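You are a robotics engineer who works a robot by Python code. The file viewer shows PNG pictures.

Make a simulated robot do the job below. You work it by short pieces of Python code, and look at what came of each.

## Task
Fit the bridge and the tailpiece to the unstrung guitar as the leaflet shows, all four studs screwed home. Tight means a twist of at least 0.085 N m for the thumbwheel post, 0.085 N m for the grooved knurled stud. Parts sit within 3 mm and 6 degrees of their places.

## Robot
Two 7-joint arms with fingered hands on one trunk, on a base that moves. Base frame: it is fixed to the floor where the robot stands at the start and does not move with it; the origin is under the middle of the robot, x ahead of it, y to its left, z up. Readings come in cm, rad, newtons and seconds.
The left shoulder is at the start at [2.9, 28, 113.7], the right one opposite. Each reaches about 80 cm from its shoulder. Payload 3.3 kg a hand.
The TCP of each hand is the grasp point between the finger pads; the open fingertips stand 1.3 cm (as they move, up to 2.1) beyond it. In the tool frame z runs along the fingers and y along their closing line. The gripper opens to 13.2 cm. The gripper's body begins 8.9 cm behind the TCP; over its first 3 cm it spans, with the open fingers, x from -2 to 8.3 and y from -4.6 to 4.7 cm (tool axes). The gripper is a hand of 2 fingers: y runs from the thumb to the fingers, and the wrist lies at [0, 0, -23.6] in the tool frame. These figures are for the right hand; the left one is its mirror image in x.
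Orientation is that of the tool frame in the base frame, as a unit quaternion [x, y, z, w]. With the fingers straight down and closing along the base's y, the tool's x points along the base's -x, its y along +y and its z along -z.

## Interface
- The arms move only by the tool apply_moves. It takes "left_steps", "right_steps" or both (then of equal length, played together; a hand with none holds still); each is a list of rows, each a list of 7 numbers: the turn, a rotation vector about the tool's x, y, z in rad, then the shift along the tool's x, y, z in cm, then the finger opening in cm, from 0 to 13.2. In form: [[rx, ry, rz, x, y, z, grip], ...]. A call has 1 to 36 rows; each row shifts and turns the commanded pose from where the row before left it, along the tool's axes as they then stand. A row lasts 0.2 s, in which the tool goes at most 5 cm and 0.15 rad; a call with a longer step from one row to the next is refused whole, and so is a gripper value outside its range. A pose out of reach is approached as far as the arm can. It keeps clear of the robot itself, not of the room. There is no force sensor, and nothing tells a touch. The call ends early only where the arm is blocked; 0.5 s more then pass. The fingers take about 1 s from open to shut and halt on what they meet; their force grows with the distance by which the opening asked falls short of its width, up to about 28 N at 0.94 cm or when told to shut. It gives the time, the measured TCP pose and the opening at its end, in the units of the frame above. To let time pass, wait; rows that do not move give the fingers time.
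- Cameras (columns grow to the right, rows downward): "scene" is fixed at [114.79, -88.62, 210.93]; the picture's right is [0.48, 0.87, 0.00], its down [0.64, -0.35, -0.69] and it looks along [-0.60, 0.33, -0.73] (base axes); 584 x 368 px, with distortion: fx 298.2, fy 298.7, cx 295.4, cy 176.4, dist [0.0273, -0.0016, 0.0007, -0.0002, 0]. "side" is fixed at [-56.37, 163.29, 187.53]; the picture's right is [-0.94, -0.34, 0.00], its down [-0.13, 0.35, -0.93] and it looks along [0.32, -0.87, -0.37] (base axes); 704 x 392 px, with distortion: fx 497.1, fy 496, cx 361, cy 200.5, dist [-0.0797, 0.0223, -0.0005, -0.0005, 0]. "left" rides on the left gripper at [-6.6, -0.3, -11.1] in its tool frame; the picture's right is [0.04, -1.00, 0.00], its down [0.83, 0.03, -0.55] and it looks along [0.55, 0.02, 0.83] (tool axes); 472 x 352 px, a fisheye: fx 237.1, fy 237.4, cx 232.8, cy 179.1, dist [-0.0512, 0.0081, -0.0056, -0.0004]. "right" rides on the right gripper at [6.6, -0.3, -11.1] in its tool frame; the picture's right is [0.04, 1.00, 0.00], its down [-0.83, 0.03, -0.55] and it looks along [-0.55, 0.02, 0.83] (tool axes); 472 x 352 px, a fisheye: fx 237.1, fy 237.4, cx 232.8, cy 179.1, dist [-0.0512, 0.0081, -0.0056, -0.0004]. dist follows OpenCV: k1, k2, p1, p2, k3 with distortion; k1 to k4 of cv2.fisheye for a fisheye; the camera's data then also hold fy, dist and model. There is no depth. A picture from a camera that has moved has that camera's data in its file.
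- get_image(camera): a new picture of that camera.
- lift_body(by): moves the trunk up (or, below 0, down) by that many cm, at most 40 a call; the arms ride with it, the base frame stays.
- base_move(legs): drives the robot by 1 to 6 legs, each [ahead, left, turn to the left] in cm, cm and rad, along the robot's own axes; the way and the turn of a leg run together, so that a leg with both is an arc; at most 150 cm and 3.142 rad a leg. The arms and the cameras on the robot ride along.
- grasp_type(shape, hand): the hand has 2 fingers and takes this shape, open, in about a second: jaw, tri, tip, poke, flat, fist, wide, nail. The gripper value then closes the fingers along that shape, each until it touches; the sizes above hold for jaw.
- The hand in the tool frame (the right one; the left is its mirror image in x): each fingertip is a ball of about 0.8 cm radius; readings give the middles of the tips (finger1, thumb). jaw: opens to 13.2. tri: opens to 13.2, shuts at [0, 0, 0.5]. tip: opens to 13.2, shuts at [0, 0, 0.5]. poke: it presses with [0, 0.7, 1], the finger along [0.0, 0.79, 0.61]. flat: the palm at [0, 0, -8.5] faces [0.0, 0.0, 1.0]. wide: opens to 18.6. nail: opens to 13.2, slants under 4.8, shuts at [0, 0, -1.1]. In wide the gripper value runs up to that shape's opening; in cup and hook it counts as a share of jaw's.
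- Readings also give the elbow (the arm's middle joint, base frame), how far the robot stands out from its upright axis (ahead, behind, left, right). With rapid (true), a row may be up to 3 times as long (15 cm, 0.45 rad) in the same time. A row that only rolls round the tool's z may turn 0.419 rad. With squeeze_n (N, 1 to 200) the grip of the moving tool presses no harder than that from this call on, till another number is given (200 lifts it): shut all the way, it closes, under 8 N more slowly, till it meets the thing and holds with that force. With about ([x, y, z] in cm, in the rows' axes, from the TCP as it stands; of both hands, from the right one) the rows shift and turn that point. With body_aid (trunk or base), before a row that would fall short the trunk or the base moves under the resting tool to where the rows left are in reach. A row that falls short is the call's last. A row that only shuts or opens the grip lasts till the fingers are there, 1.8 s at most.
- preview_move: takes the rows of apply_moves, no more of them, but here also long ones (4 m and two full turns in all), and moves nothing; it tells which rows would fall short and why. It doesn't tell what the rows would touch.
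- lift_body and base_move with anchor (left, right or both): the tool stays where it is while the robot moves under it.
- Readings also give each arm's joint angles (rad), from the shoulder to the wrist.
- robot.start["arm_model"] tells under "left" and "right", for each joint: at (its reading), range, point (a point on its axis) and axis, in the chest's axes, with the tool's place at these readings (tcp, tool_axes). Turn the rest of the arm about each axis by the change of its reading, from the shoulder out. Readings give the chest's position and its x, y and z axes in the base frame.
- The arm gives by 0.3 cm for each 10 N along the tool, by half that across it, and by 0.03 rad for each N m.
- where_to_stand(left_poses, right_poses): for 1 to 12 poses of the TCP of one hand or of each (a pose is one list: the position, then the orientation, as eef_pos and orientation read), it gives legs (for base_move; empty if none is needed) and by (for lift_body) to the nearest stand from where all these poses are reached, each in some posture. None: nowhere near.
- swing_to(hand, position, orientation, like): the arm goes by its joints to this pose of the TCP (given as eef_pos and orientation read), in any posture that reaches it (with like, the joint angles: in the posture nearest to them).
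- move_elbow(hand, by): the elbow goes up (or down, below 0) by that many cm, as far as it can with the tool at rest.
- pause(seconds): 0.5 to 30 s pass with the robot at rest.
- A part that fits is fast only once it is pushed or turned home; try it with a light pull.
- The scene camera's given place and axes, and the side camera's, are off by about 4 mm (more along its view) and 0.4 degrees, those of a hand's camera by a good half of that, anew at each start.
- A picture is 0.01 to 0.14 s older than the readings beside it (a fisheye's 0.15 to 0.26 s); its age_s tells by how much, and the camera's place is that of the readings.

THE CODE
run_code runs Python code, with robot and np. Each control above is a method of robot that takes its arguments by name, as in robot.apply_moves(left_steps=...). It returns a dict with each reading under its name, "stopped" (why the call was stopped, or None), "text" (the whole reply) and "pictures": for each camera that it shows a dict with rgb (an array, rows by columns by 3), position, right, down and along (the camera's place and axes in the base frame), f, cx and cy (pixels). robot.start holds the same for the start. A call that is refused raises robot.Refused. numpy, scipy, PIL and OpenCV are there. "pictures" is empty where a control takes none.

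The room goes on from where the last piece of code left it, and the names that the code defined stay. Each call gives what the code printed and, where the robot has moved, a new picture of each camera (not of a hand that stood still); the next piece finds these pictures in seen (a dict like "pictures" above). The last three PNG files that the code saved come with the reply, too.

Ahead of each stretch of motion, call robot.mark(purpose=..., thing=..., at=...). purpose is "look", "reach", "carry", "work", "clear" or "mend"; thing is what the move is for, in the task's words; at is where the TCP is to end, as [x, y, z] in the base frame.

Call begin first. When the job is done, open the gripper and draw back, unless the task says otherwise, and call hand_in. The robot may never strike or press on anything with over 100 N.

Request:
begin()

```text
The code runs in /workdir/runs/start0.
time: 0.0
left_eef_pos: [27.75, 5.65, 118.82]
left_orientation: [0.0, 1.0, 0.001, 0.0]
left_opening: 13.17
left_shape: jaw
left_fingertips: [[-0.03, 7.43, 0.48], [-0.06, -7.5, 0.53]]
left_joint angles: [2.964, -0.176, -2.103, 1.326, -1.381, 1.464, -1.906]
left_elbow: [10.59, 20.31, 140.73]
right_eef_pos: [36.78, -17.95, 113.79]
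right_orientation: [0.001, 1.0, 0.0, 0.0]
right_opening: 13.19
right_shape: jaw
right_fingertips: [[0.03, 7.37, 0.51], [0.02, -7.39, 0.51]]
right_joint angles: [2.717, 0.113, -2.203, 1.415, -1.463, 1.127, 0.986]
right_elbow: [17.61, -29.15, 139.02]
trunk travel left (down, up): [-41.9, 34.2]
robot x, y, heading: [-0.24, -0.16, 0.002]
stands out: [41.6, 28.0, 34.0, 36.2]
chest position: [1.29, 0.01, 113.66]
chest axes: [[0.9989, 0.0, -0.0471], [0.0, 1.0, 0.0006], [0.0471, -0.0006, 0.9989]]
at 0 s; pictures: scene, right, left, side
```

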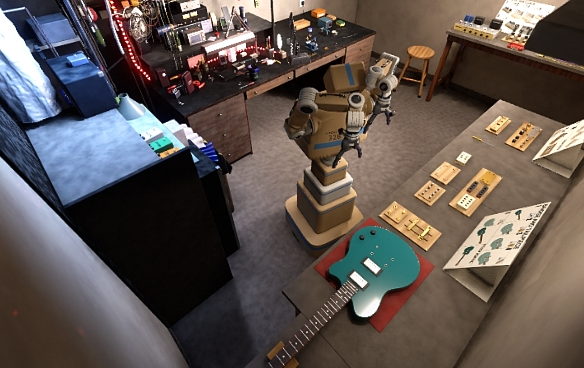

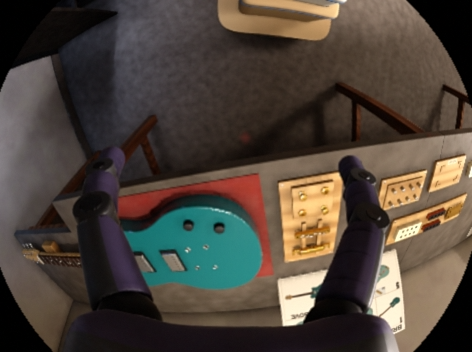

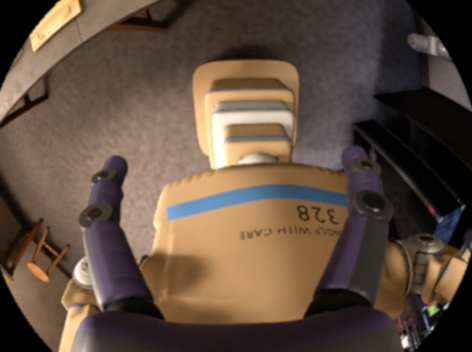

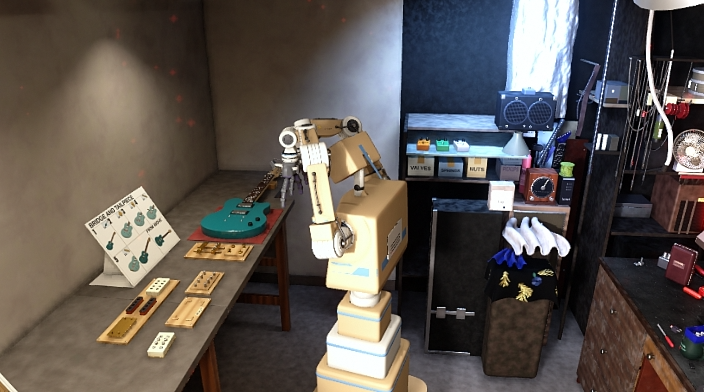

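```python
import cv2, json
from PIL import Image
print(robot.start.keys())
for k,v in robot.start['pictures'].items():
    print(k,{kk:(vv if kk!='rgb' else vv.shape) for kk,vv in v.items()})
print(robot.start['arm_model'])
def crop(p,box,s,name):
    im=p['rgb'] if isinstance(p,dict) else p
    c=im[box[1]:box[3],box[0]:box[2]]
    c=cv2.resize(c,None,fx=s,fy=s,interpolation=cv2.INTER_CUBIC)
    Image.fromarray(c).save(name)
P0=robot.start['pictures']
crop(P0['scene'],(300,150,584,340),4,'a.png')
crop(P0['side'],(60,160,320,370),4,'b.png')
crop(P0['right'],(100,140,472,340),3,'c.png')
```

```text
dict_keys(['stopped', 'text', 'time', 'left_eef_pos', 'left_orientation', 'left_opening', 'left_shape', 'left_fingertips', 'left_joint angles', 'left_elbow', 'right_eef_pos', 'right_orientation', 'right_opening', 'right_shape', 'right_fingertips', 'right_joint angles', 'right_elbow', 'trunk travel left (down, up)', 'robot x, y, heading', 'stands out', 'chest position', 'chest axes', 'pictures', 'arm_model'])
scene {'position': array([114.79, -88.62, 210.93]), 'right': array([0.4845, 0.8748, 0.    ]), 'down': array([ 0.6369, -0.3528, -0.6855]), 'along': array([-0.5997,  0.3321, -0.7281]), 'f': 298.2, 'cx': 295.4, 'cy': 176.4, 'fy': 298.7, 'dist': array([ 0.0273, -0.0016,  0.0007, -0.0002,  0.    ]), 'model': 'radial', 'age_s': 0.078, 'rgb': (368, 584, 3)}
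right {'position': array([ 30.18, -18.21, 124.89]), 'right': array([-4.090e-02,  9.992e-01,  4.000e-04]), 'down': array([0.8331, 0.0338, 0.552 ]), 'along': array([ 0.5515,  0.0229, -0.8338]), 'f': 237.1, 'cx': 232.8, 'cy': 179.1, 'fy': 237.4, 'dist': array([-0.0512,  0.0081, -0.0056, -0.0004]), 'model': 'fisheye', 'age_s': 0.207, 'rgb': (352, 472, 3)}
left {'position': array([ 34.48,   5.38, 129.97]), 'right': array([-4.120e-02, -9.992e-01, -4.000e-04]), 'down': array([-0.8313,  0.0341,  0.5548]), 'along': array([-0.5543,  0.0232, -0.832 ]), 'f': 237.1, 'cx': 232.8, 'cy': 179.1, 'fy': 237.4, 'dist': array([-0.0512,  0.0081, -0.0056, -0.0004]), 'model': 'fisheye', 'age_s': 0.22, 'rgb': (352, 472, 3)}
side {'position': array([-56.37, 163.29, 187.53]), 'right': array([-0.9399, -0.3415,  0.    ]), 'down': array([-0.1263,  0.3476, -0.9291]), 'along': array([ 0.3173, -0.8732, -0.3699]), 'f': 497.1, 'cx': 361.0, 'cy': 200.5, 'fy': 496.0, 'dist': array([-0.0797,  0.0223, -0.0005, -0.0005,  0.    ]), 'model': 'radial', 'age_s': 0.055, 'rgb': (392, 704, 3)}
{'left': {'at': [2.96409, -0.17558, -2.10382, 1.32662, -1.38021, 1.46433, -1.90642], 'range': [[-1.15192, 2.96706], [-0.40143, 2.56563], [-2.56563, 2.56563], [0.03491, 2.51327], [-1.46608, 1.46608], [-2.00713, 2.00713], [-3.00197, 3.00197]], 'point': [[1.67, 21.49, 0.07], [1.67, 28.09, 0.07], [3.16, 26.57, 8.54], [7.99, 20.62, 27.64], [18.07, 3.59, 30.57], [24.74, 5.91, 30.15], [25.02, 5.9, 24.65]], 'axis': [[0.0, -1.0, 0.0006], [-0.9848, 0.0001, 0.1737], [-0.171, 0.1741, -0.9698], [0.8636, 0.5003, -0.0625], [-0.0513, -0.0362, -0.998], [-0.329, 0.9442, -0.0173], [-0.0493, 0.0011, 0.9988]], 'slides': [False, False, False, False, False, False, False], 'tcp': [25.91, 5.88, 6.54], 'tool_axes': [[-0.9988, -0.0001, -0.0493], [-0.0001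, 1.0, -0.0011], [0.0493, -0.0011, -0.9988]]}, 'right': {'at': [2.718, 0.11397, -2.20191, 1.41599, -1.46206, 1.12818, 0.98629], 'range': [[-1.15192, 2.96706], [-0.40143, 2.56563], [-2.56563, 2.56563], [0.03491, 2.51327], [-1.46608, 1.46608], [-2.00713, 2.00713], [-3.00197, 3.00197]], 'point': [[1.67, -21.35, 0.1], [1.67, -27.95, 0.1], [5.21, -28.94, 8.02], [15.11, -28.98, 26.07], [28.51, -14.3, 28.36], [33.99, -17.83, 25.6], [34.26, -17.84, 20.1]], 'axis': [[0.0, -1.0, 0.0006], [0.9128, -0.0003, -0.4084], [0.4057, -0.1132, 0.907], [-0.7095, 0.5865, 0.3906], [0.312, -0.2356, 0.9204], [0.5512, 0.834, 0.0267], [0.0495, -0.0008, -0.9988]], 'slides': [False, False, False, False, False, False, False], 'tcp': [35.16, -17.85, 1.99], 'tool_axes': [[-0.9988, 0.0, -0.0495], [0.0001, 1.0, -0.0008], [0.0495, -0.0008, -0.9988]]}}
at 0 s; pictures: a.png, b.png, c.png
```

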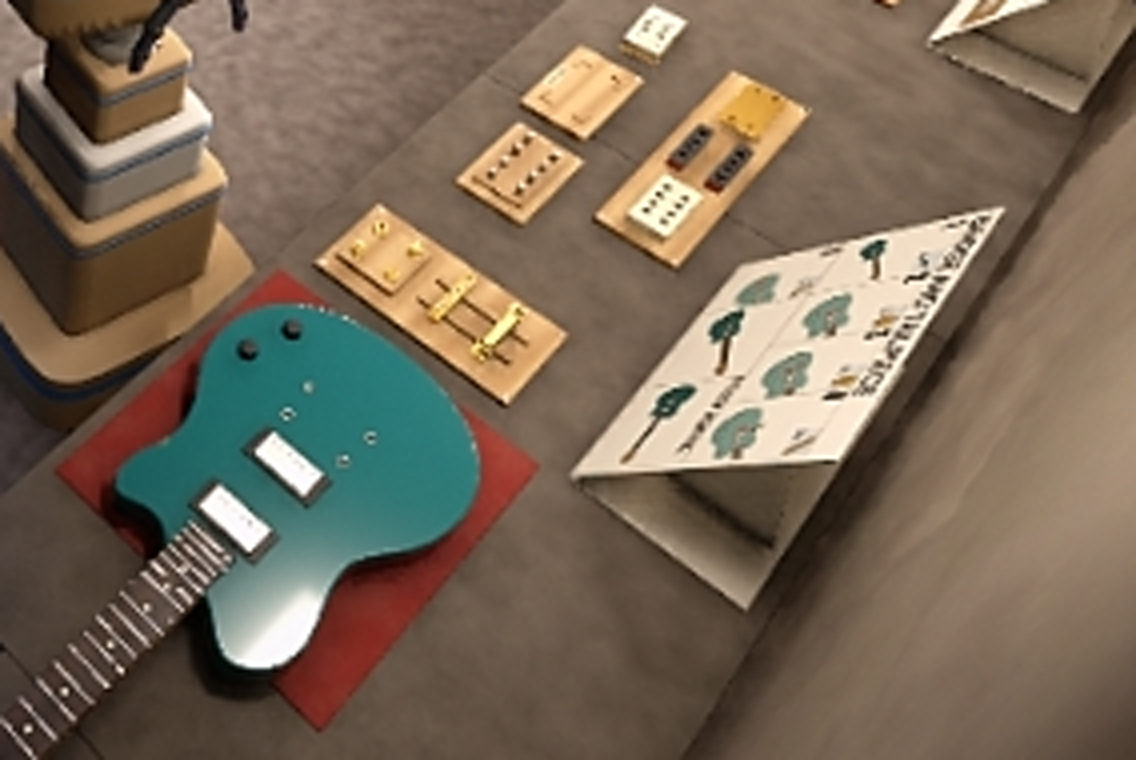

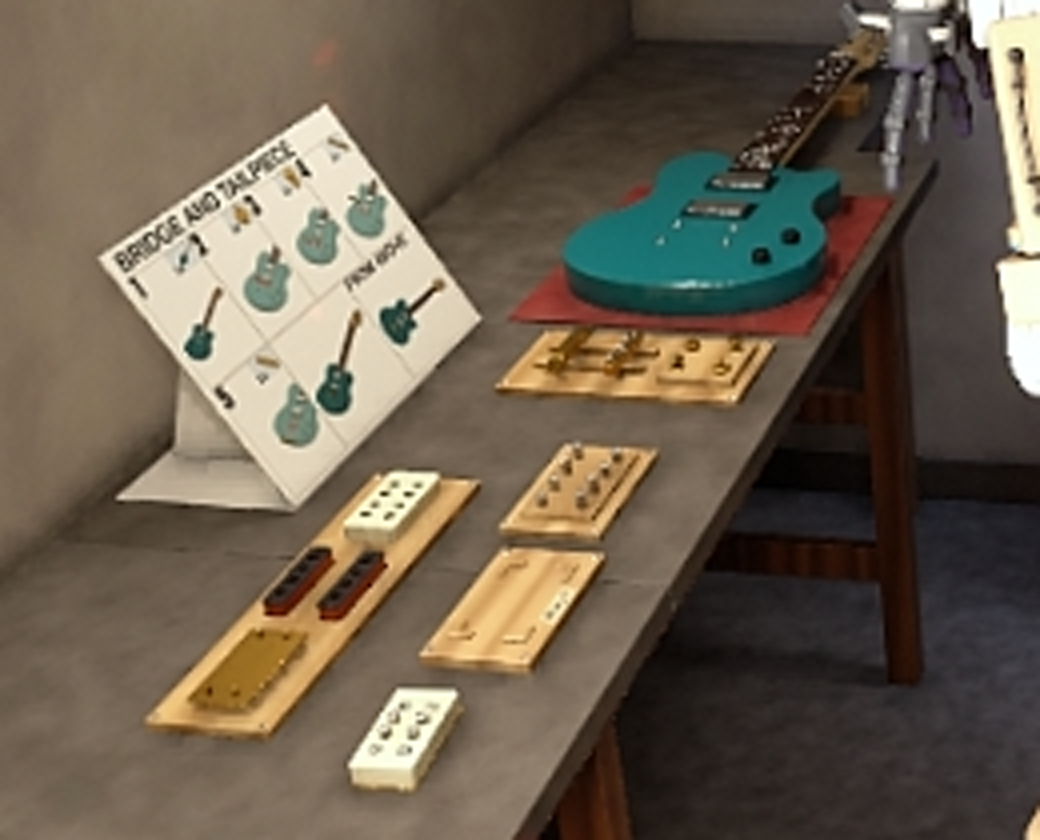

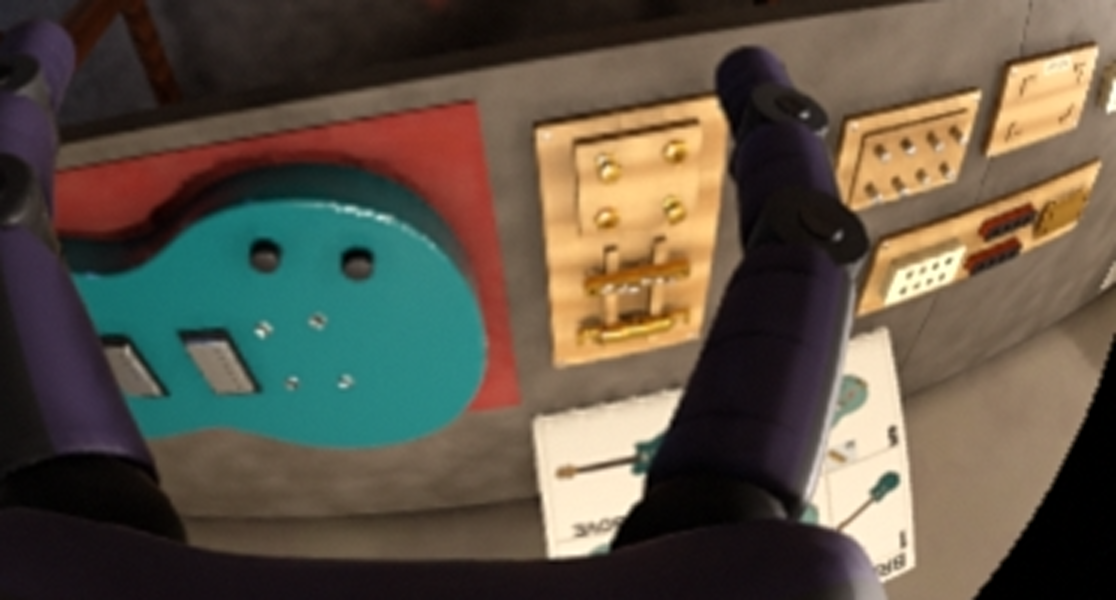

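```python
from scipy.spatial.transform import Rotation as R
def Kof(p): return np.array([[p['f'],0,p['cx']],[0,p.get('fy',p['f']),p['cy']],[0,0,1.]])
def Rof(p):
    M=np.array([p['right'],p['down'],p['along']],float)
    u,s,vt=np.linalg.svd(M); return u@vt
def ray(p,uv):
    pts=np.array(uv,float).reshape(-1,1,2)
    if p['model']=='fisheye':
        n=cv2.fisheye.undistortPoints(pts,Kof(p),np.array(p['dist'],float)).reshape(-1,2)
    else:
        n=cv2.undistortPoints(pts,Kof(p),np.array(p['dist'],float)).reshape(-1,2)
    d=np.c_[n,np.ones(len(n))]@Rof(p)
    d/=np.linalg.norm(d,axis=1)[:,None]
    return d[0] if np.ndim(uv)==1 else d
def proj(p,X):
    X=np.array(X,float); one=X.ndim==1
    c=(X.reshape(-1,3)-p['position'])@Rof(p).T
    k=p['dist']
    if p['model']=='fisheye':
        r=np.hypot(c[:,0],c[:,1])+1e-12; th=np.arctan2(r,c[:,2])
        td=th*(1+k[0]*th**2+k[1]*th**4+k[2]*th**6+k[3]*th**8)
        x=c[:,0]/r*td; y=c[:,1]/r*td
    else:
        a=c[:,0]/c[:,2]; b=c[:,1]/c[:,2]; r2=a*a+b*b
        g=1+k[0]*r2+k[1]*r2**2+k[4]*r2**3
        x=a*g+2*k[2]*a*b+k[3]*(r2+2*a*a); y=b*g+k[2]*(r2+2*b*b)+2*k[3]*a*b
    uv=np.c_[p['f']*x+p['cx'],p.get('fy',p['f'])*y+p['cy']]
    return uv[0] if one else uv
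def onz(p,uv,z):
    d=ray(p,uv); o=np.array(p['position'])
    if d.ndim==1: return o+d*(z-o[2])/d[2]
    return o+d*((z-o[2])/d[:,2])[:,None]
def tri(obs):
    A=np.zeros((3,3));b=np.zeros(3)
    for p,uv in obs:
        d=ray(p,uv);M=np.eye(3)-np.outer(d,d);A+=M;b+=M@p['position']
    X=np.linalg.solve(A,b)
    return X,[np.round(proj(p,X)-np.array(uv),1).tolist() for p,uv in obs]
def cv(box,s,uv): return np.array([box[0]+(uv[0]+.5)/s-.5, box[1]+(uv[1]+.5)/s-.5])
np.set_printoptions(precision=2,suppress=True,linewidth=150)
S=lambda u,v:(P0['scene'],cv((300,150),4,(u,v)))
D=lambda u,v:(P0['side'],cv((60,160),4,(u,v)))
H=lambda u,v:(P0['right'],cv((100,140),3,(u,v)))
pts={'b_near_neck':[S(288,413),D(733,227),H(263,329)],
'b_near_tail':[S(308,386),D(727,243),H(318,321)],
'b_far_neck':[S(344,461),D(677,224),H(292,383)],
'b_far_tail':[S(371,437),D(661,241),H(345,381)],
'tray nl':[S(380,204),D(741,402)],
'tray nr':[S(316,263),D(776,342),H(535,124)],
'tray fr':[S(507,404),H(556,366)],
'tray fl':[S(567,334),D(497,387)],
'leaf bl':[S(737,266),D(294,507)],
'leaf br':[S(572,474),D(482,319),H(532,417)],
'leaf tl':[S(1003,208),D(99,257)],
'leaf tr':[S(838,460),D(326,104)],
'mat':[S(279,270),D(809,335),H(476,101)],
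'mat2':[S(540,465),D(511,319),H(521,405)],
's1':[S(357,247),H(608,168)],'s2':[S(380,229),H(677,151)],'s3':[S(392,274),H(606,217)],'s4':[S(416,249),H(673,209)],
}
for k,v in pts.items(): print(k,*tri(v))
```

```text
b_near_neck [ 73.38 -26.6   90.41] [[0.6, 0.9], [1.8, 0.0], [1.7, 1.6]]
b_near_tail [ 71.75 -22.36  90.36] [[0.7, 0.8], [1.4, -0.1], [1.2, 0.8]]
b_far_neck [ 80.63 -24.94  90.34] [[0.5, 0.7], [1.3, 0.2], [1.2, 1.2]]
b_far_tail [ 79.89 -20.38  90.18] [[0.6, 0.8], [1.3, -0.1], [1.4, 0.7]]
tray nl [53.23  5.78 86.41] [[0.1, 0.0], [0.1, -0.0]]
tray nr [56.58 -7.81 86.18] [[0.0, 0.2], [1.3, 0.6], [0.9, 2.9]]
tray fr [82.65 -1.51 86.23] [[-0.0, 0.0], [0.0, 0.0]]
tray fl [79.58 12.07 86.36] [[0.9, 0.2], [1.0, 0.1]]
leaf bl [82.58 39.09 85.96] [[1.2, 0.1], [1.4, 0.2]]
leaf br [92.56 -1.63 85.95] [[0.3, 0.7], [1.0, 0.2], [1.0, 0.7]]
leaf tl [ 97.28  42.77 111.91] [[1.1, -0.1], [1.0, 0.4]]
leaf tr [107.26   2.02 112.04] [[1.1, 0.1], [0.7, 0.2]]
mat [ 54.98 -12.07  85.54] [[0.4, 0.2], [1.1, 0.2], [0.3, 1.4]]
mat2 [90.03 -3.44 85.69] [[0.7, 0.4], [0.7, -0.1], [0.3, -0.1]]
s1 [57.96 -2.92 88.13] [[-0.1, 0.0], [0.2, 0.1]]
s2 [56.86  2.16 87.46] [[0.0, -0.0], [-0.1, -0.0]]
s3 [62.99 -1.64 87.51] [[-0.3, 0.2], [0.7, 0.4]]
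s4 [61.77  3.29 88.04] [[-0.3, 0.2], [0.7, 0.4]]
at 0 s; pictures: none, as the robot has not moved
```

```python
def rect(p,o,ex,ey,w,h,res,interp=cv2.INTER_CUBIC):
    # o top-left; ex right; ey down (unit); w,h cm; res px/cm
    xs=(np.arange(int(w*res))+.5)/res; ys=(np.arange(int(h*res))+.5)/res
    X=np.array(o)+xs[None,:,None]*np.array(ex)+ys[:,None,None]*np.array(ey)
    uv=proj(p,X.reshape(-1,3)).reshape(len(ys),len(xs),2).astype(np.float32)
    return cv2.remap(p['rgb'],uv[...,0],uv[...,1],interp)
tl=np.array([97.28,42.77,111.91]);tr=np.array([107.26,2.02,112.04]);bl=np.array([82.58,39.09,85.96])
ex=(tr-tl)/np.linalg.norm(tr-tl); ey=(bl-tl)/np.linalg.norm(bl-tl)
print(np.linalg.norm(tr-tl),np.linalg.norm(bl-tl),ex,ey)
LF=(tl-ex-ey,ex,ey,44,32)
Image.fromarray(rect(P0['scene'],*LF,25)).save('a.png')
Image.fromarray(rect(P0['side'],*LF,25)).save('b.png')
```

```text
41.95449677924883 30.050539096661815 [ 0.24 -0.97  0.  ] [-0.49 -0.12 -0.86]
at 0 s; pictures: a.png, b.png
```

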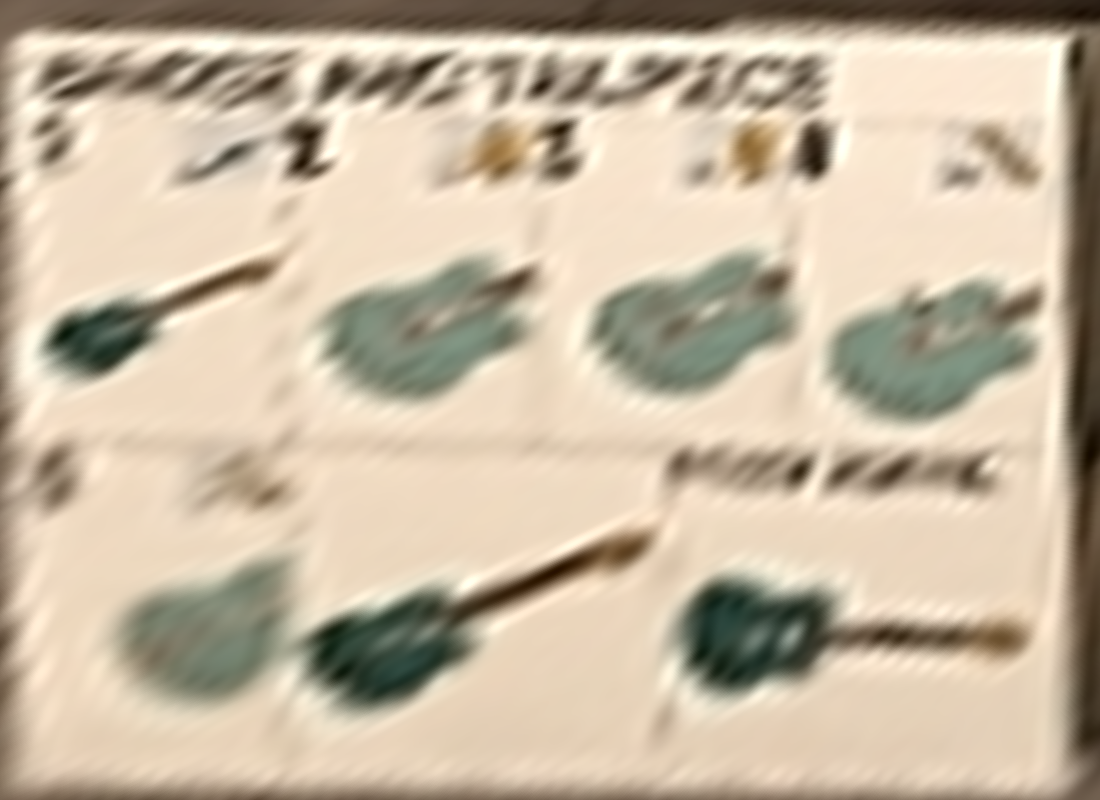

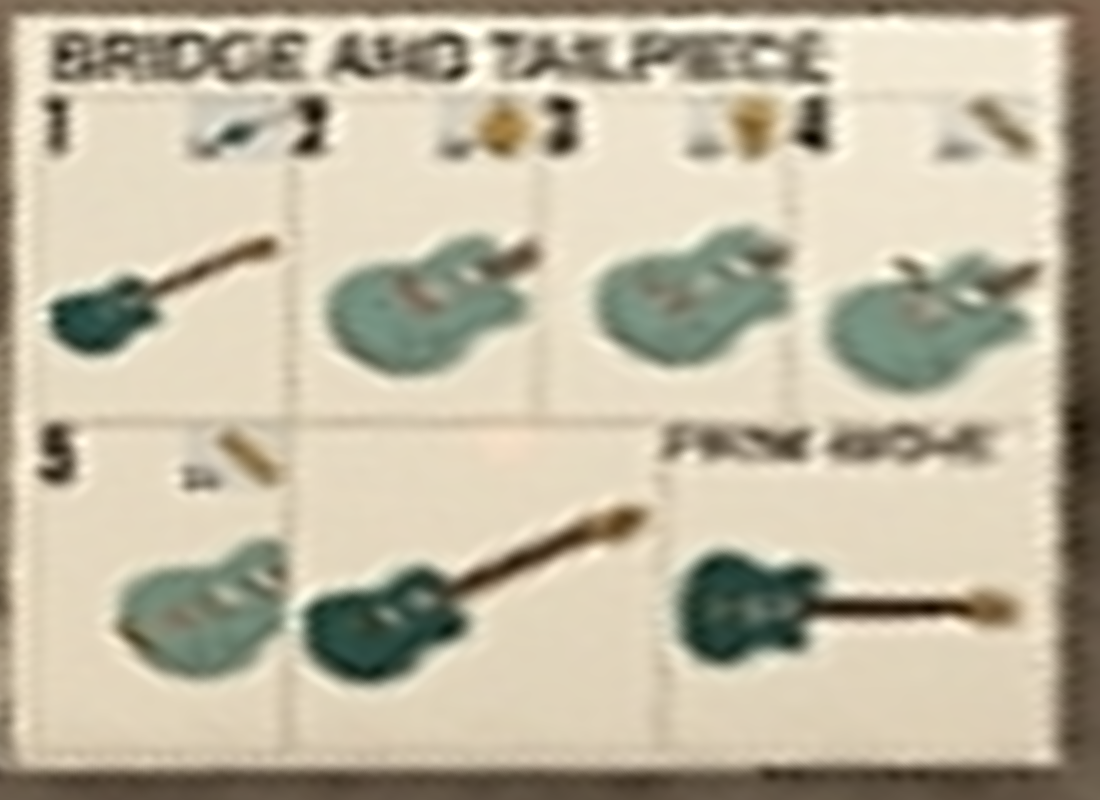

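```python
sc=P0['scene']
for uv in [(282,291),(503,100),(420,169.5),(330,250)]: print(uv,onz(sc,uv,85.5))
for uv in [(300,152),(400,139),(150,176)]: print(uv,onz(P0['right'],uv,85.5))
# base footprint
for uv in [(285,205),(318,248),(362,215)]: print('base',uv,onz(sc,uv,20),onz(sc,uv,25))
for uv in [(195,68),(298,68)]: print('baseL',uv,onz(P0['left'],uv,20),onz(P0['left'],uv,25))
TH=0.24
U=np.array([np.cos(TH),np.sin(TH),0]);V=np.array([-np.sin(TH),np.cos(TH),0]);Z=np.array([0,0,1.])
top=rect(sc,np.array([0,0,86.])+110*U+40*V,-V,-U,110,110,8)
Image.fromarray(top).save('a.png')
def Rdown(yaw,pitch=0):
    # tool z down, camera side toward robot for yaw=heading; pitch tilts fingers forward
    return R.from_euler('z',yaw)*R.from_euler('y',-pitch)*R.from_quat([0,1,0,0])
def pose(p,r): return list(map(float,p))+list(map(float,r.as_quat()))
ps=[pose([73.4,-26.6,92],Rdown(TH)),pose([79.9,-20.4,92],Rdown(TH)),pose([80.6,-25,100],Rdown(TH)),pose([57,2,89],Rdown(TH)),pose([75,4,89],Rdown(TH)),pose([76,12,108],Rdown(TH,0.5))]
print(robot.where_to_stand(right_poses=ps)['text'])
```

```text
(282, 291) [ 66.87 -68.56  85.5 ]
(503, 100) [ 18.08 142.46  85.5 ]
(420, 169.5) [42.09 35.39 85.5 ]
(330, 250) [ 60.64 -40.12  85.5 ]
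(300, 152) [49.49 -4.51 85.5 ]
(400, 139) [44.07 19.53 85.5 ]
(150, 176) [ 56.16 -34.31  85.5 ]
base (285, 205) [-18.87 -24.19  20.  ] [-15.37 -25.87  25.  ]
base (318, 248) [ 26.89 -21.43  20.  ] [ 29.19 -23.19  25.  ]
base (362, 215) [19.02 24.01 20.  ] [21.53 21.06 25.  ]
baseL (195, 68) [23.03 23.24 20.  ] [23.55 22.43 25.  ]
baseL (298, 68) [ 22.11 -24.5   20.  ] [ 22.67 -23.14  25.  ]
legs: [[30.0, 7.5, 0.0], [0.0, 0.0, 0.262]]
by: 0.0
at 0 s; pictures: scene, side, a.png
```

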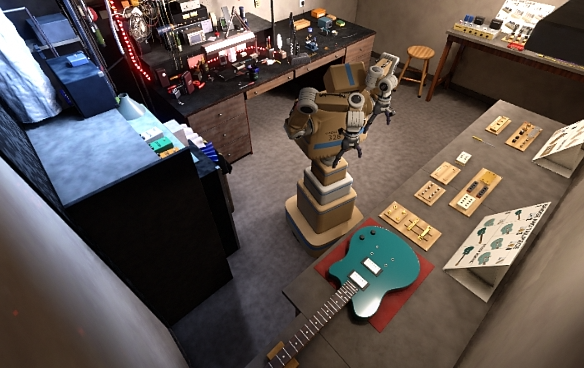

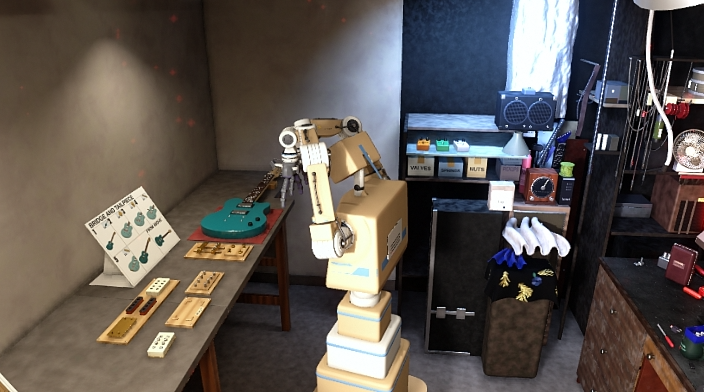

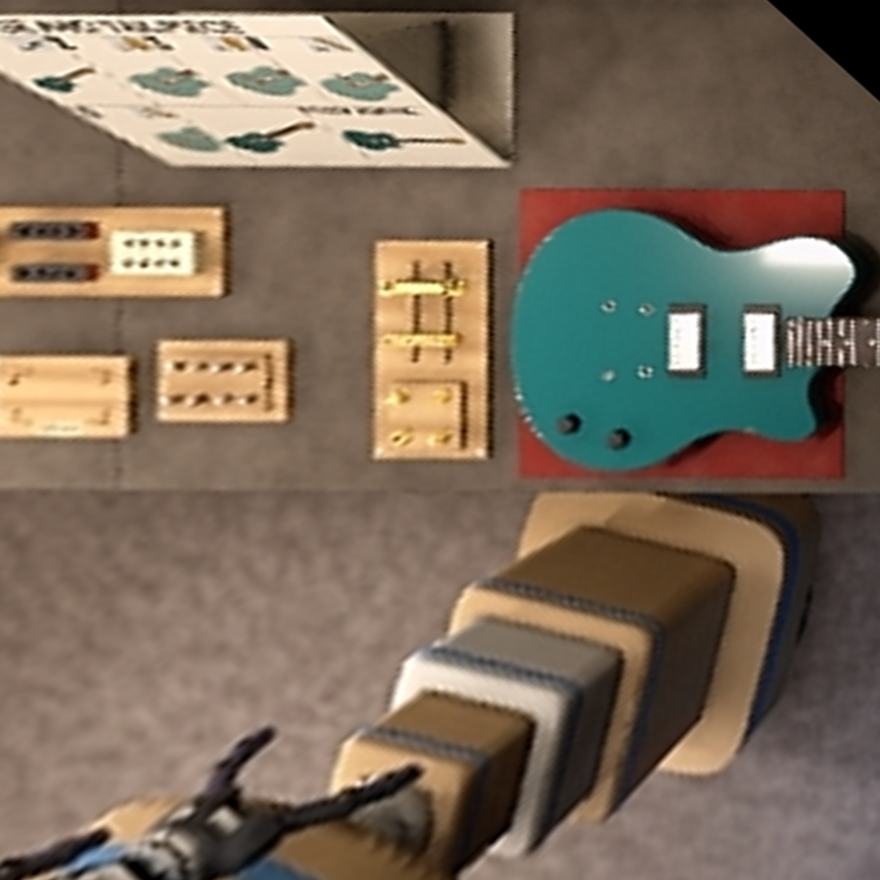

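```python
B=np.array([U,V,Z])   # base->bench: B@X
def tb(X): return np.array(X)@B.T
def fb(x): return np.array(x,float)@B
rp=P0['right'];sd=P0['side']
for uv in [(153,118),(338,86),(447,88)]: print('foot',tb(onz(rp,uv,0)))
print('side foot',tb(onz(sd,(286,331),0)))
# draw model of the trunk front in the side picture
im=cv2.resize(sd['rgb'],None,fx=3,fy=3,interpolation=cv2.INTER_CUBIC)
for z in range(20,131,10):
    for x in (0,10,20,30):
        for y,c in ((15,(255,0,0)),):
            u,v=(proj(sd,[x,y,z])+.5)*3
            cv2.circle(im,(int(u),int(v)),3,c,-1)
            if x==30: cv2.putText(im,str(z),(int(u)-40,int(v)),0,.5,(255,255,0),1)
Image.fromarray(im[300:,700:1400]).save('a.png')
crop(rp,(0,0,472,200),2.5,'b.png')
```

```text
foot [ 55.78 -77.76   0.  ]
foot [56.13 29.46  0.  ]
foot [ 57.18 134.17   0.  ]
side foot [ 57.43 -74.42   0.  ]
at 0 s; pictures: a.png, b.png
```

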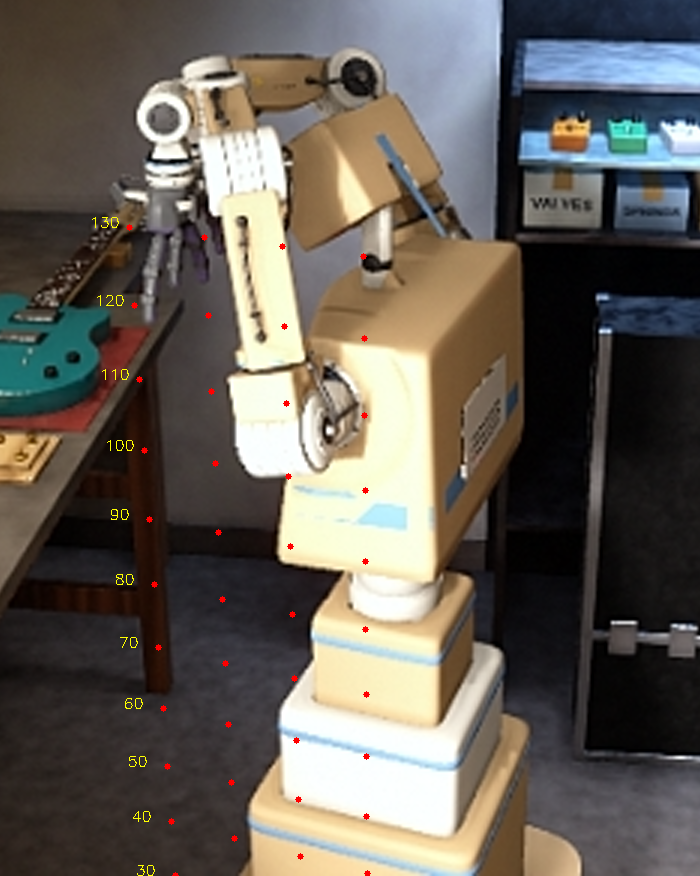

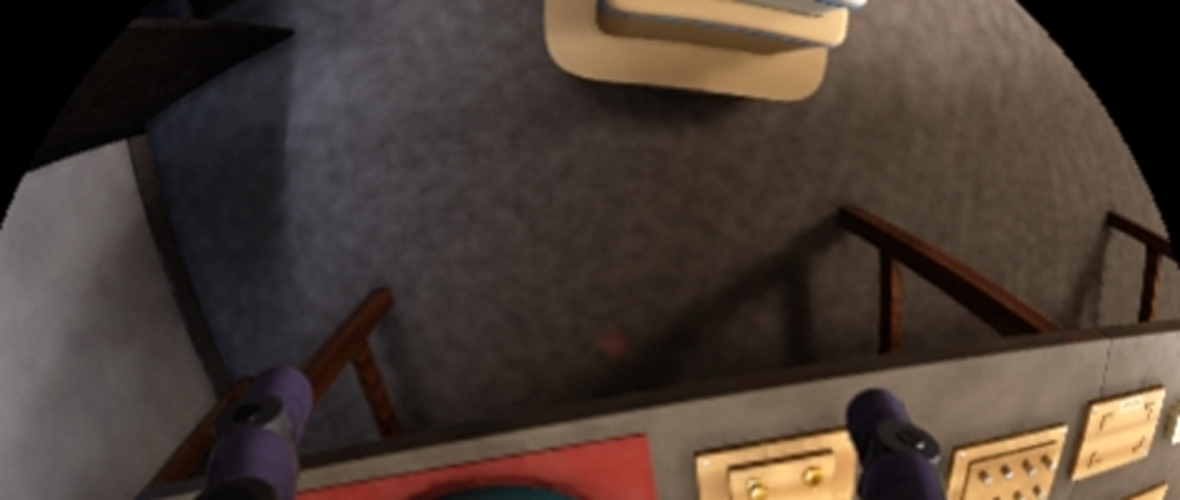

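```python
robot.mark(purpose="reach",thing="thumbwheel post",at=[68.3,-6.0,113.8])
r=robot.base_move(legs=[[28.5,-0.5,0.238]])
print(r['text'])
ST=r
```

```text
time: 2.4
left_eef_pos: [53.65, 15.19, 118.79]
left_orientation: [-0.122, 0.993, 0.0, -0.001]
left_opening: 13.17
left_shape: jaw
left_fingertips: [[-0.03, 7.43, 0.48], [-0.06, -7.5, 0.53]]
left_joint angles: [2.969, -0.176, -2.103, 1.328, -1.381, 1.468, -1.906]
left_elbow: [33.25, 25.4, 141.23]
right_eef_pos: [68.1, -5.6, 113.87]
right_orientation: [-0.122, 0.993, 0.0, -0.002]
right_opening: 13.19
right_shape: jaw
right_fingertips: [[0.03, 7.37, 0.51], [0.02, -7.39, 0.51]]
right_joint angles: [2.721, 0.119, -2.196, 1.422, -1.464, 1.127, 0.991]
right_elbow: [51.91, -21.09, 139.12]
trunk travel left (down, up): [-41.9, 34.2]
robot x, y, heading: [28.43, 2.97, 0.244]
stands out: [41.8, 29.4, 34.0, 36.3]
chest position: [29.43, 3.31, 113.64]
chest axes: [[0.9693, 0.2409, -0.0494], [-0.2412, 0.9705, 0.0005], [0.0481, 0.0114, 0.9988]]
at 2 s; pictures: scene, right, left, side
```

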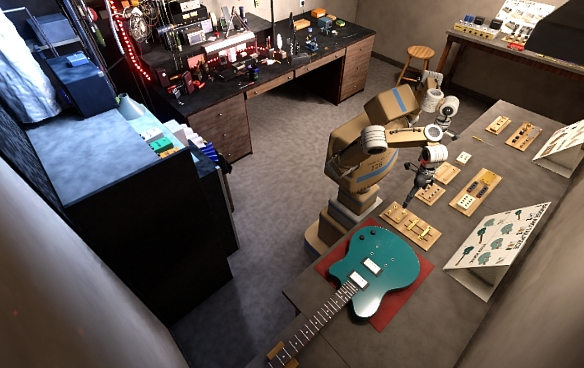

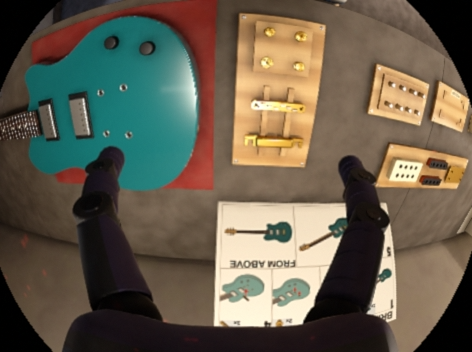

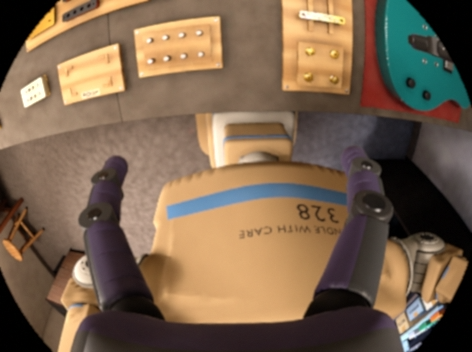

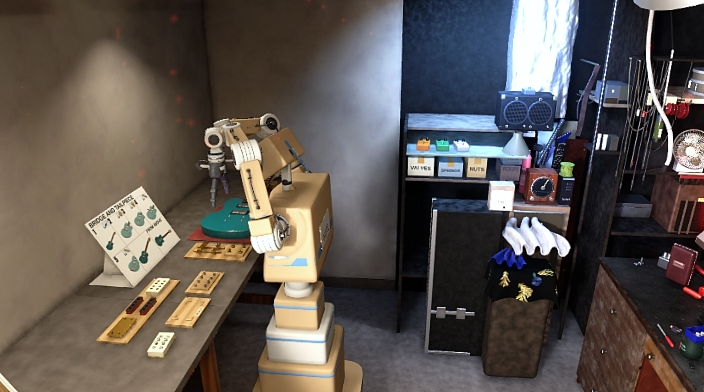

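```python
P1=dict(seen)
def multi(cam,n=8):
    ps=[robot.get_image(camera=cam)['pictures'][cam] for i in range(n)]
    p=dict(ps[-1]); p['rgb']=np.clip(np.mean([q['rgb'].astype(float) for q in ps],0)+.5,0,255).astype(np.uint8)
    p['_sd']=float(np.std([q['rgb'].astype(float) for q in ps],0).mean())
    return p
p=multi('right',4);print(p['_sd'],p['position'])
P1['right']=p
Image.fromarray(rect(p,*LF,25)).save('a.png')
crop(p,(225,5,335,175),6,'b.png')
pl=multi('left',4);P1['left']=pl
crop(pl,(270,0,370,100),8,'c.png')
```

```text
3.179273338686679 [ 61.82  -7.38 124.85]
at 2 s; pictures: a.png, b.png, c.png
```

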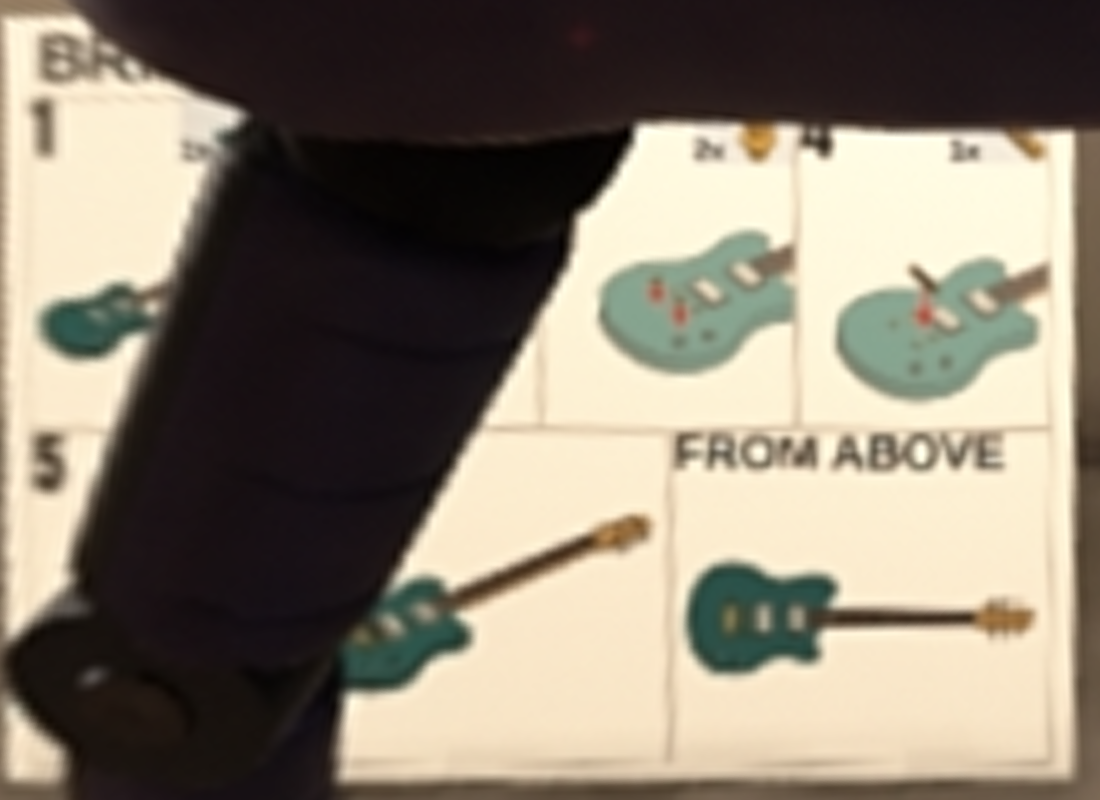

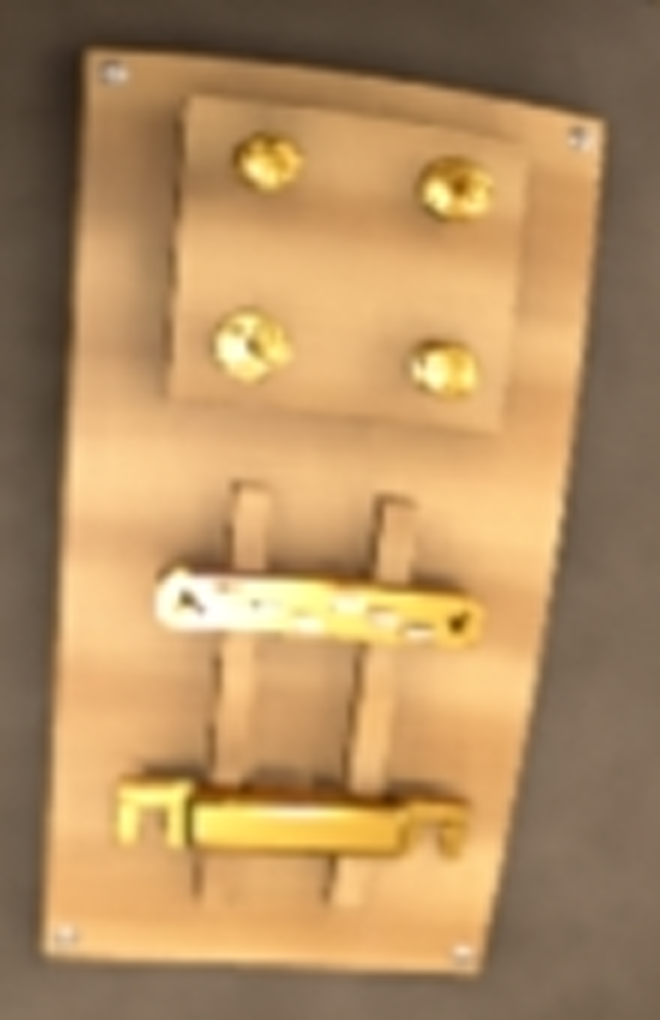

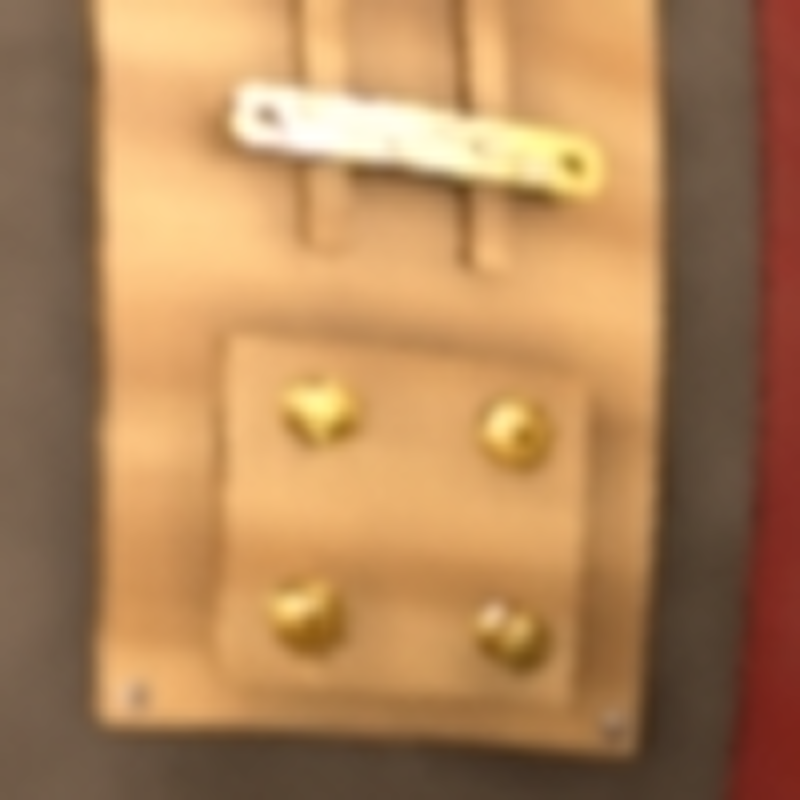

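```python
from scipy.spatial.transform import Slerp
def meas(r,h): return np.array(r[h+'_eef_pos'],float),R.from_quat(r[h+'_orientation'])
print(ST['right_eef_pos'],ST['right_orientation'])
CMD={h:meas(ST,h) for h in ('left','right')}
GR={'left':13.2,'right':13.2}
def rows_from(start,poses,grips):
    p0,r0=start;out=[]
    for (p,r),g in zip(poses,grips):
        out.append([float(a) for a in list((r0.inv()*r).as_rotvec())+list(r0.inv().apply(p-p0))+[g]])
        p0,r0=p,r
    return out
def line(start,end,n,ease=True):
    (p0,r0),(p1,r1)=start,end
    rv=(r0.inv()*r1).as_rotvec();out=[]
    for i in range(1,n+1):
        s=i/n
        if ease: s=0.5*s+0.5*(s*s*(3-2*s))
        out.append((p0+(p1-p0)*s,r0*R.from_rotvec(rv*s)))
    return out
obs={'post_nl':[(P1['right'],cv((225,5),6,(456,189))),(P1['left'],cv((270,0),8,(306,616))),S(380,229),H(677,151)],
'post_fr':[(P1['right'],cv((225,5),6,(251,345))),(P1['left'],cv((270,0),8,(514,431))),S(392,274),H(606,217)],
'stud_nr':[(P1['right'],cv((225,5),6,(269,160))),(P1['left'],cv((270,0),8,(514,636))),S(357,247),H(608,168)],
'stud_fl':[(P1['right'],cv((225,5),6,(446,369))),(P1['left'],cv((270,0),8,(320,410))),S(416,249),H(673,209)],
'bh_r':[(P1['right'],cv((225,5),6,(188,600))),(P1['left'],cv((270,0),8,(572,162)))],
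'bh_l':[(P1['right'],cv((225,5),6,(460,622))),(P1['left'],cv((270,0),8,(268,116)))],
}
for k,v in obs.items():
    X,e=tri(v);print(k,tb(X),e)
rL=Rdown(TH-0.25,np.pi/2)
pL=fb([79,9,108])-rL.apply([-6.6,-.3,-11.1])
print(tb(pL))
pl_=line(CMD['left'],(pL,rL),14)
rl=rows_from(CMD['left'],pl_,[13.2]*14)
pv=robot.preview_move(left_steps=rl);print(pv['text'],pv.keys())
for p_,r_ in pl_: print(tb(p_),tb(p_+r_.apply([0,0,-23.6])))
```

```text
[68.1, -5.6, 113.87] [-0.122, 0.993, 0.0, -0.002]
post_nl [ 55.9  -11.46  87.45] [[-0.2, -0.1], [-0.6, 1.1], [0.2, 0.2], [-0.3, 0.6]]
post_fr [ 60.99 -16.57  87.48] [[-0.3, -0.3], [-0.4, 1.1], [-0.0, 0.5], [0.7, 0.9]]
stud_nr [ 55.85 -16.58  88.04] [[-0.7, -0.3], [-0.6, 1.5], [0.3, 0.4], [0.3, 0.7]]
stud_fl [ 60.96 -11.48  88.03] [[-0.5, -0.3], [-0.5, 1.1], [-0.0, 0.4], [0.7, 0.9]]
bh_r [ 68.19 -17.74  88.22] [[-0.2, 0.6], [-0.1, 0.5]]
bh_l [ 68.07 -10.26  88.43] [[-0.2, 0.6], [-0.1, 0.5]]
[ 89.83   6.54 101.4 ]
every row is in reach
left fingertips at the last pose, as now bent (base frame): [[86.1, 35.2, 101.6], [85.9, 20.3, 101.6]] dict_keys(['stopped', 'text', 'every row is in reach', 'left fingertips at the last pose, as now bent (base frame)', 'pictures'])
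[ 57.19   2.2  118.04] [ 55.65   2.39 141.59]
[ 59.1    2.45 117.07] [ 55.51   2.93 140.39]
[ 61.39   2.76 115.9 ] [ 55.38   3.6  138.71]
[ 63.98   3.1  114.58] [ 55.33   4.38 136.5 ]
[ 66.79   3.48 113.15] [ 55.42   5.26 133.76]
[ 69.74   3.87 111.64] [ 55.73   6.21 130.49]
[ 72.78   4.27 110.09] [ 56.34   7.19 126.78]
[ 75.81   4.68 108.55] [ 57.28   8.17 122.74]
[ 78.77   5.07 107.04] [ 58.56   9.11 118.53]
[ 81.58   5.45 105.61] [ 60.13   9.99 114.35]
[ 84.16   5.79 104.29] [ 61.91  10.78 110.36]
[ 86.45   6.09 103.12] [ 63.75  11.45 106.77]
[ 88.36   6.35 102.15] [ 65.5   11.98 103.73]
[ 89.83   6.54 101.4 ] [ 66.96  12.38 101.4 ]
at 2 s; pictures: scene, side
```

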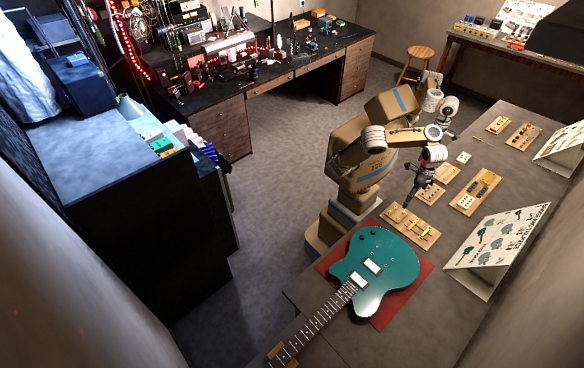

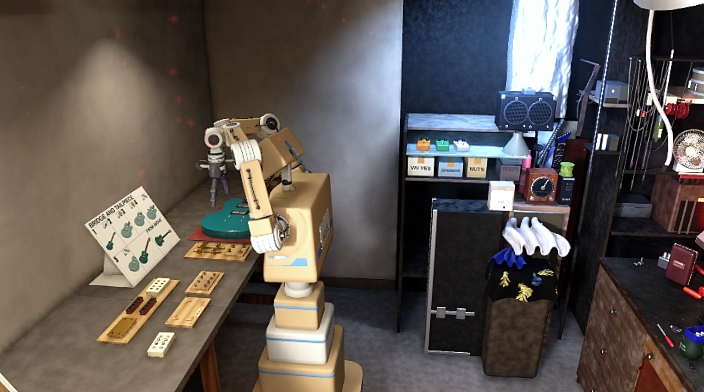

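```python
LOG=[]
def play(right=None,left=None,rg=None,lg=None,show=True,**kw):
    global ST
    a={}
    for h,ps,g in (('right',right,rg),('left',left,lg)):
        if ps is None: continue
        if g is None: g=GR[h]
        if np.isscalar(g): g=[g]*len(ps)
        a[h+'_steps']=rows_from(CMD[h],ps,g)
    r=robot.apply_moves(**a,**kw)
    ST=r
    for h,ps,g in (('right',right,rg),('left',left,lg)):
        if ps is None: continue
        CMD[h]=ps[-1];GR[h]=a[h+'_steps'][-1][6]
        p,q=meas(r,h)
        if show: print(h,'t',r['time'],'cmd',tb(CMD[h][0]),'meas',tb(p),'drot',np.round((q*CMD[h][1].inv()).as_rotvec()@B.T*1000),'open',r[h+'_opening'],'tips',r[h+'_fingertips'],'j',r[h+'_joint angles'])
    if r['stopped']: print('STOPPED',r['stopped'],r['text'])
    LOG.append(r)
    return r
tR=(fb([61,-16.0,94.5]),Rdown(TH))
pr_=line(CMD['right'],tR,14)
print(robot.preview_move(right_steps=rows_from(CMD['right'],pr_,[13.2]*14))['text'])
robot.mark(purpose="look",thing="leaflet",at=[float(a) for a in pL])
r=play(right=pr_,left=pl_)
print(r['text'])
```

```text
every row is in reach
right fingertips at the last pose, as now bent (base frame): [[61.1, 6.2, 94.0], [64.6, -8.2, 94.0]]
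right t 6.4 cmd [ 61.  -16.   94.5] meas [ 60.81 -15.81  94.67] drot [0. 2. 3.] open 13.19 tips [[0.03, 7.37, 0.51], [0.02, -7.39, 0.51]] j [2.292, 0.213, -1.946, 2.004, -1.091, 0.508, 1.789]
left t 6.4 cmd [ 89.83   6.54 101.4 ] meas [ 89.76   6.68 101.55] drot [-3.  1. -4.] open 13.17 tips [[-0.03, 7.43, 0.48], [-0.06, -7.5, 0.53]] j [1.881, 0.253, -2.56, 1.754, 0.702, -1.152, -2.876]
time: 6.4
left_eef_pos: [85.6, 27.83, 101.55]
left_orientation: [0.004, 0.707, -0.006, 0.707]
left_opening: 13.17
left_shape: jaw
left_fingertips: [[-0.03, 7.43, 0.48], [-0.06, -7.5, 0.53]]
left_joint angles: [1.881, 0.253, -2.56, 1.754, 0.702, -1.152, -2.876]
left_elbow: [50.06, 43.2, 118.84]
right_eef_pos: [62.82, -0.9, 94.67]
right_orientation: [-0.121, 0.993, 0.0, -0.001]
right_opening: 13.19
right_shape: jaw
right_fingertips: [[0.03, 7.37, 0.51], [0.02, -7.39, 0.51]]
right_joint angles: [2.292, 0.213, -1.946, 2.004, -1.091, 0.508, 1.789]
right_elbow: [61.17, -21.41, 131.13]
left joints allow a turn about the tool's z of: [0.175, -6.283]
right joints allow a turn about the tool's z of: [1.222, -4.887]
trunk travel left (down, up): [-41.9, 34.2]
robot x, y, heading: [28.38, 2.96, 0.243]
stands out: [65.1, 29.4, 40.5, 38.1]
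chest position: [29.24, 3.28, 113.81]
chest axes: [[0.9695, 0.2405, -0.048], [-0.2407, 0.9706, -0.0002], [0.0466, 0.0117, 0.9988]]
at 6 s; pictures: scene, right, left, side
```

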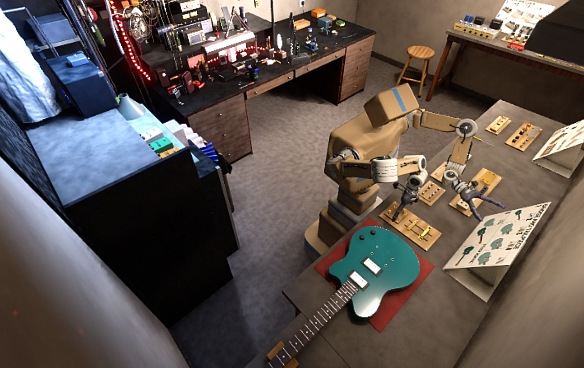

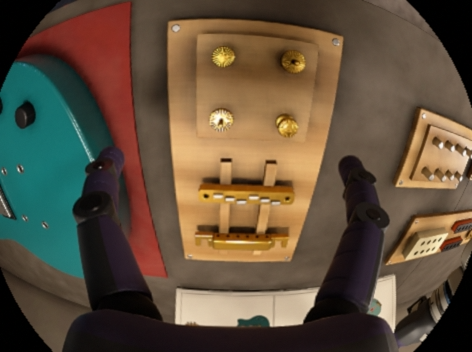

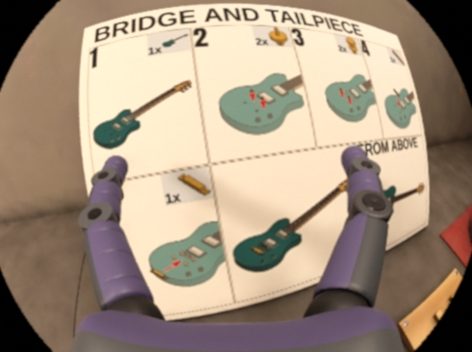

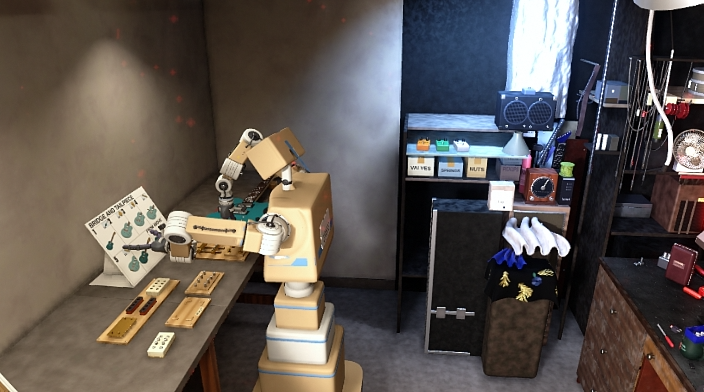

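```python
P2={'right':multi('right',12),'left':multi('left',12)}
Image.fromarray(rect(P2['left'],*LF,28)).save('a.png')
crop(P2['right'],(180,30,320,150),8,'b.png')
crop(P2['right'],(180,150,320,270),8,'c.png')
r=robot.get_image(camera='right');print(r['text'],r.keys())
```

```text
taken dict_keys(['stopped', 'text', 'taken', 'pictures'])
at 6 s; pictures: a.png, b.png, c.png
```

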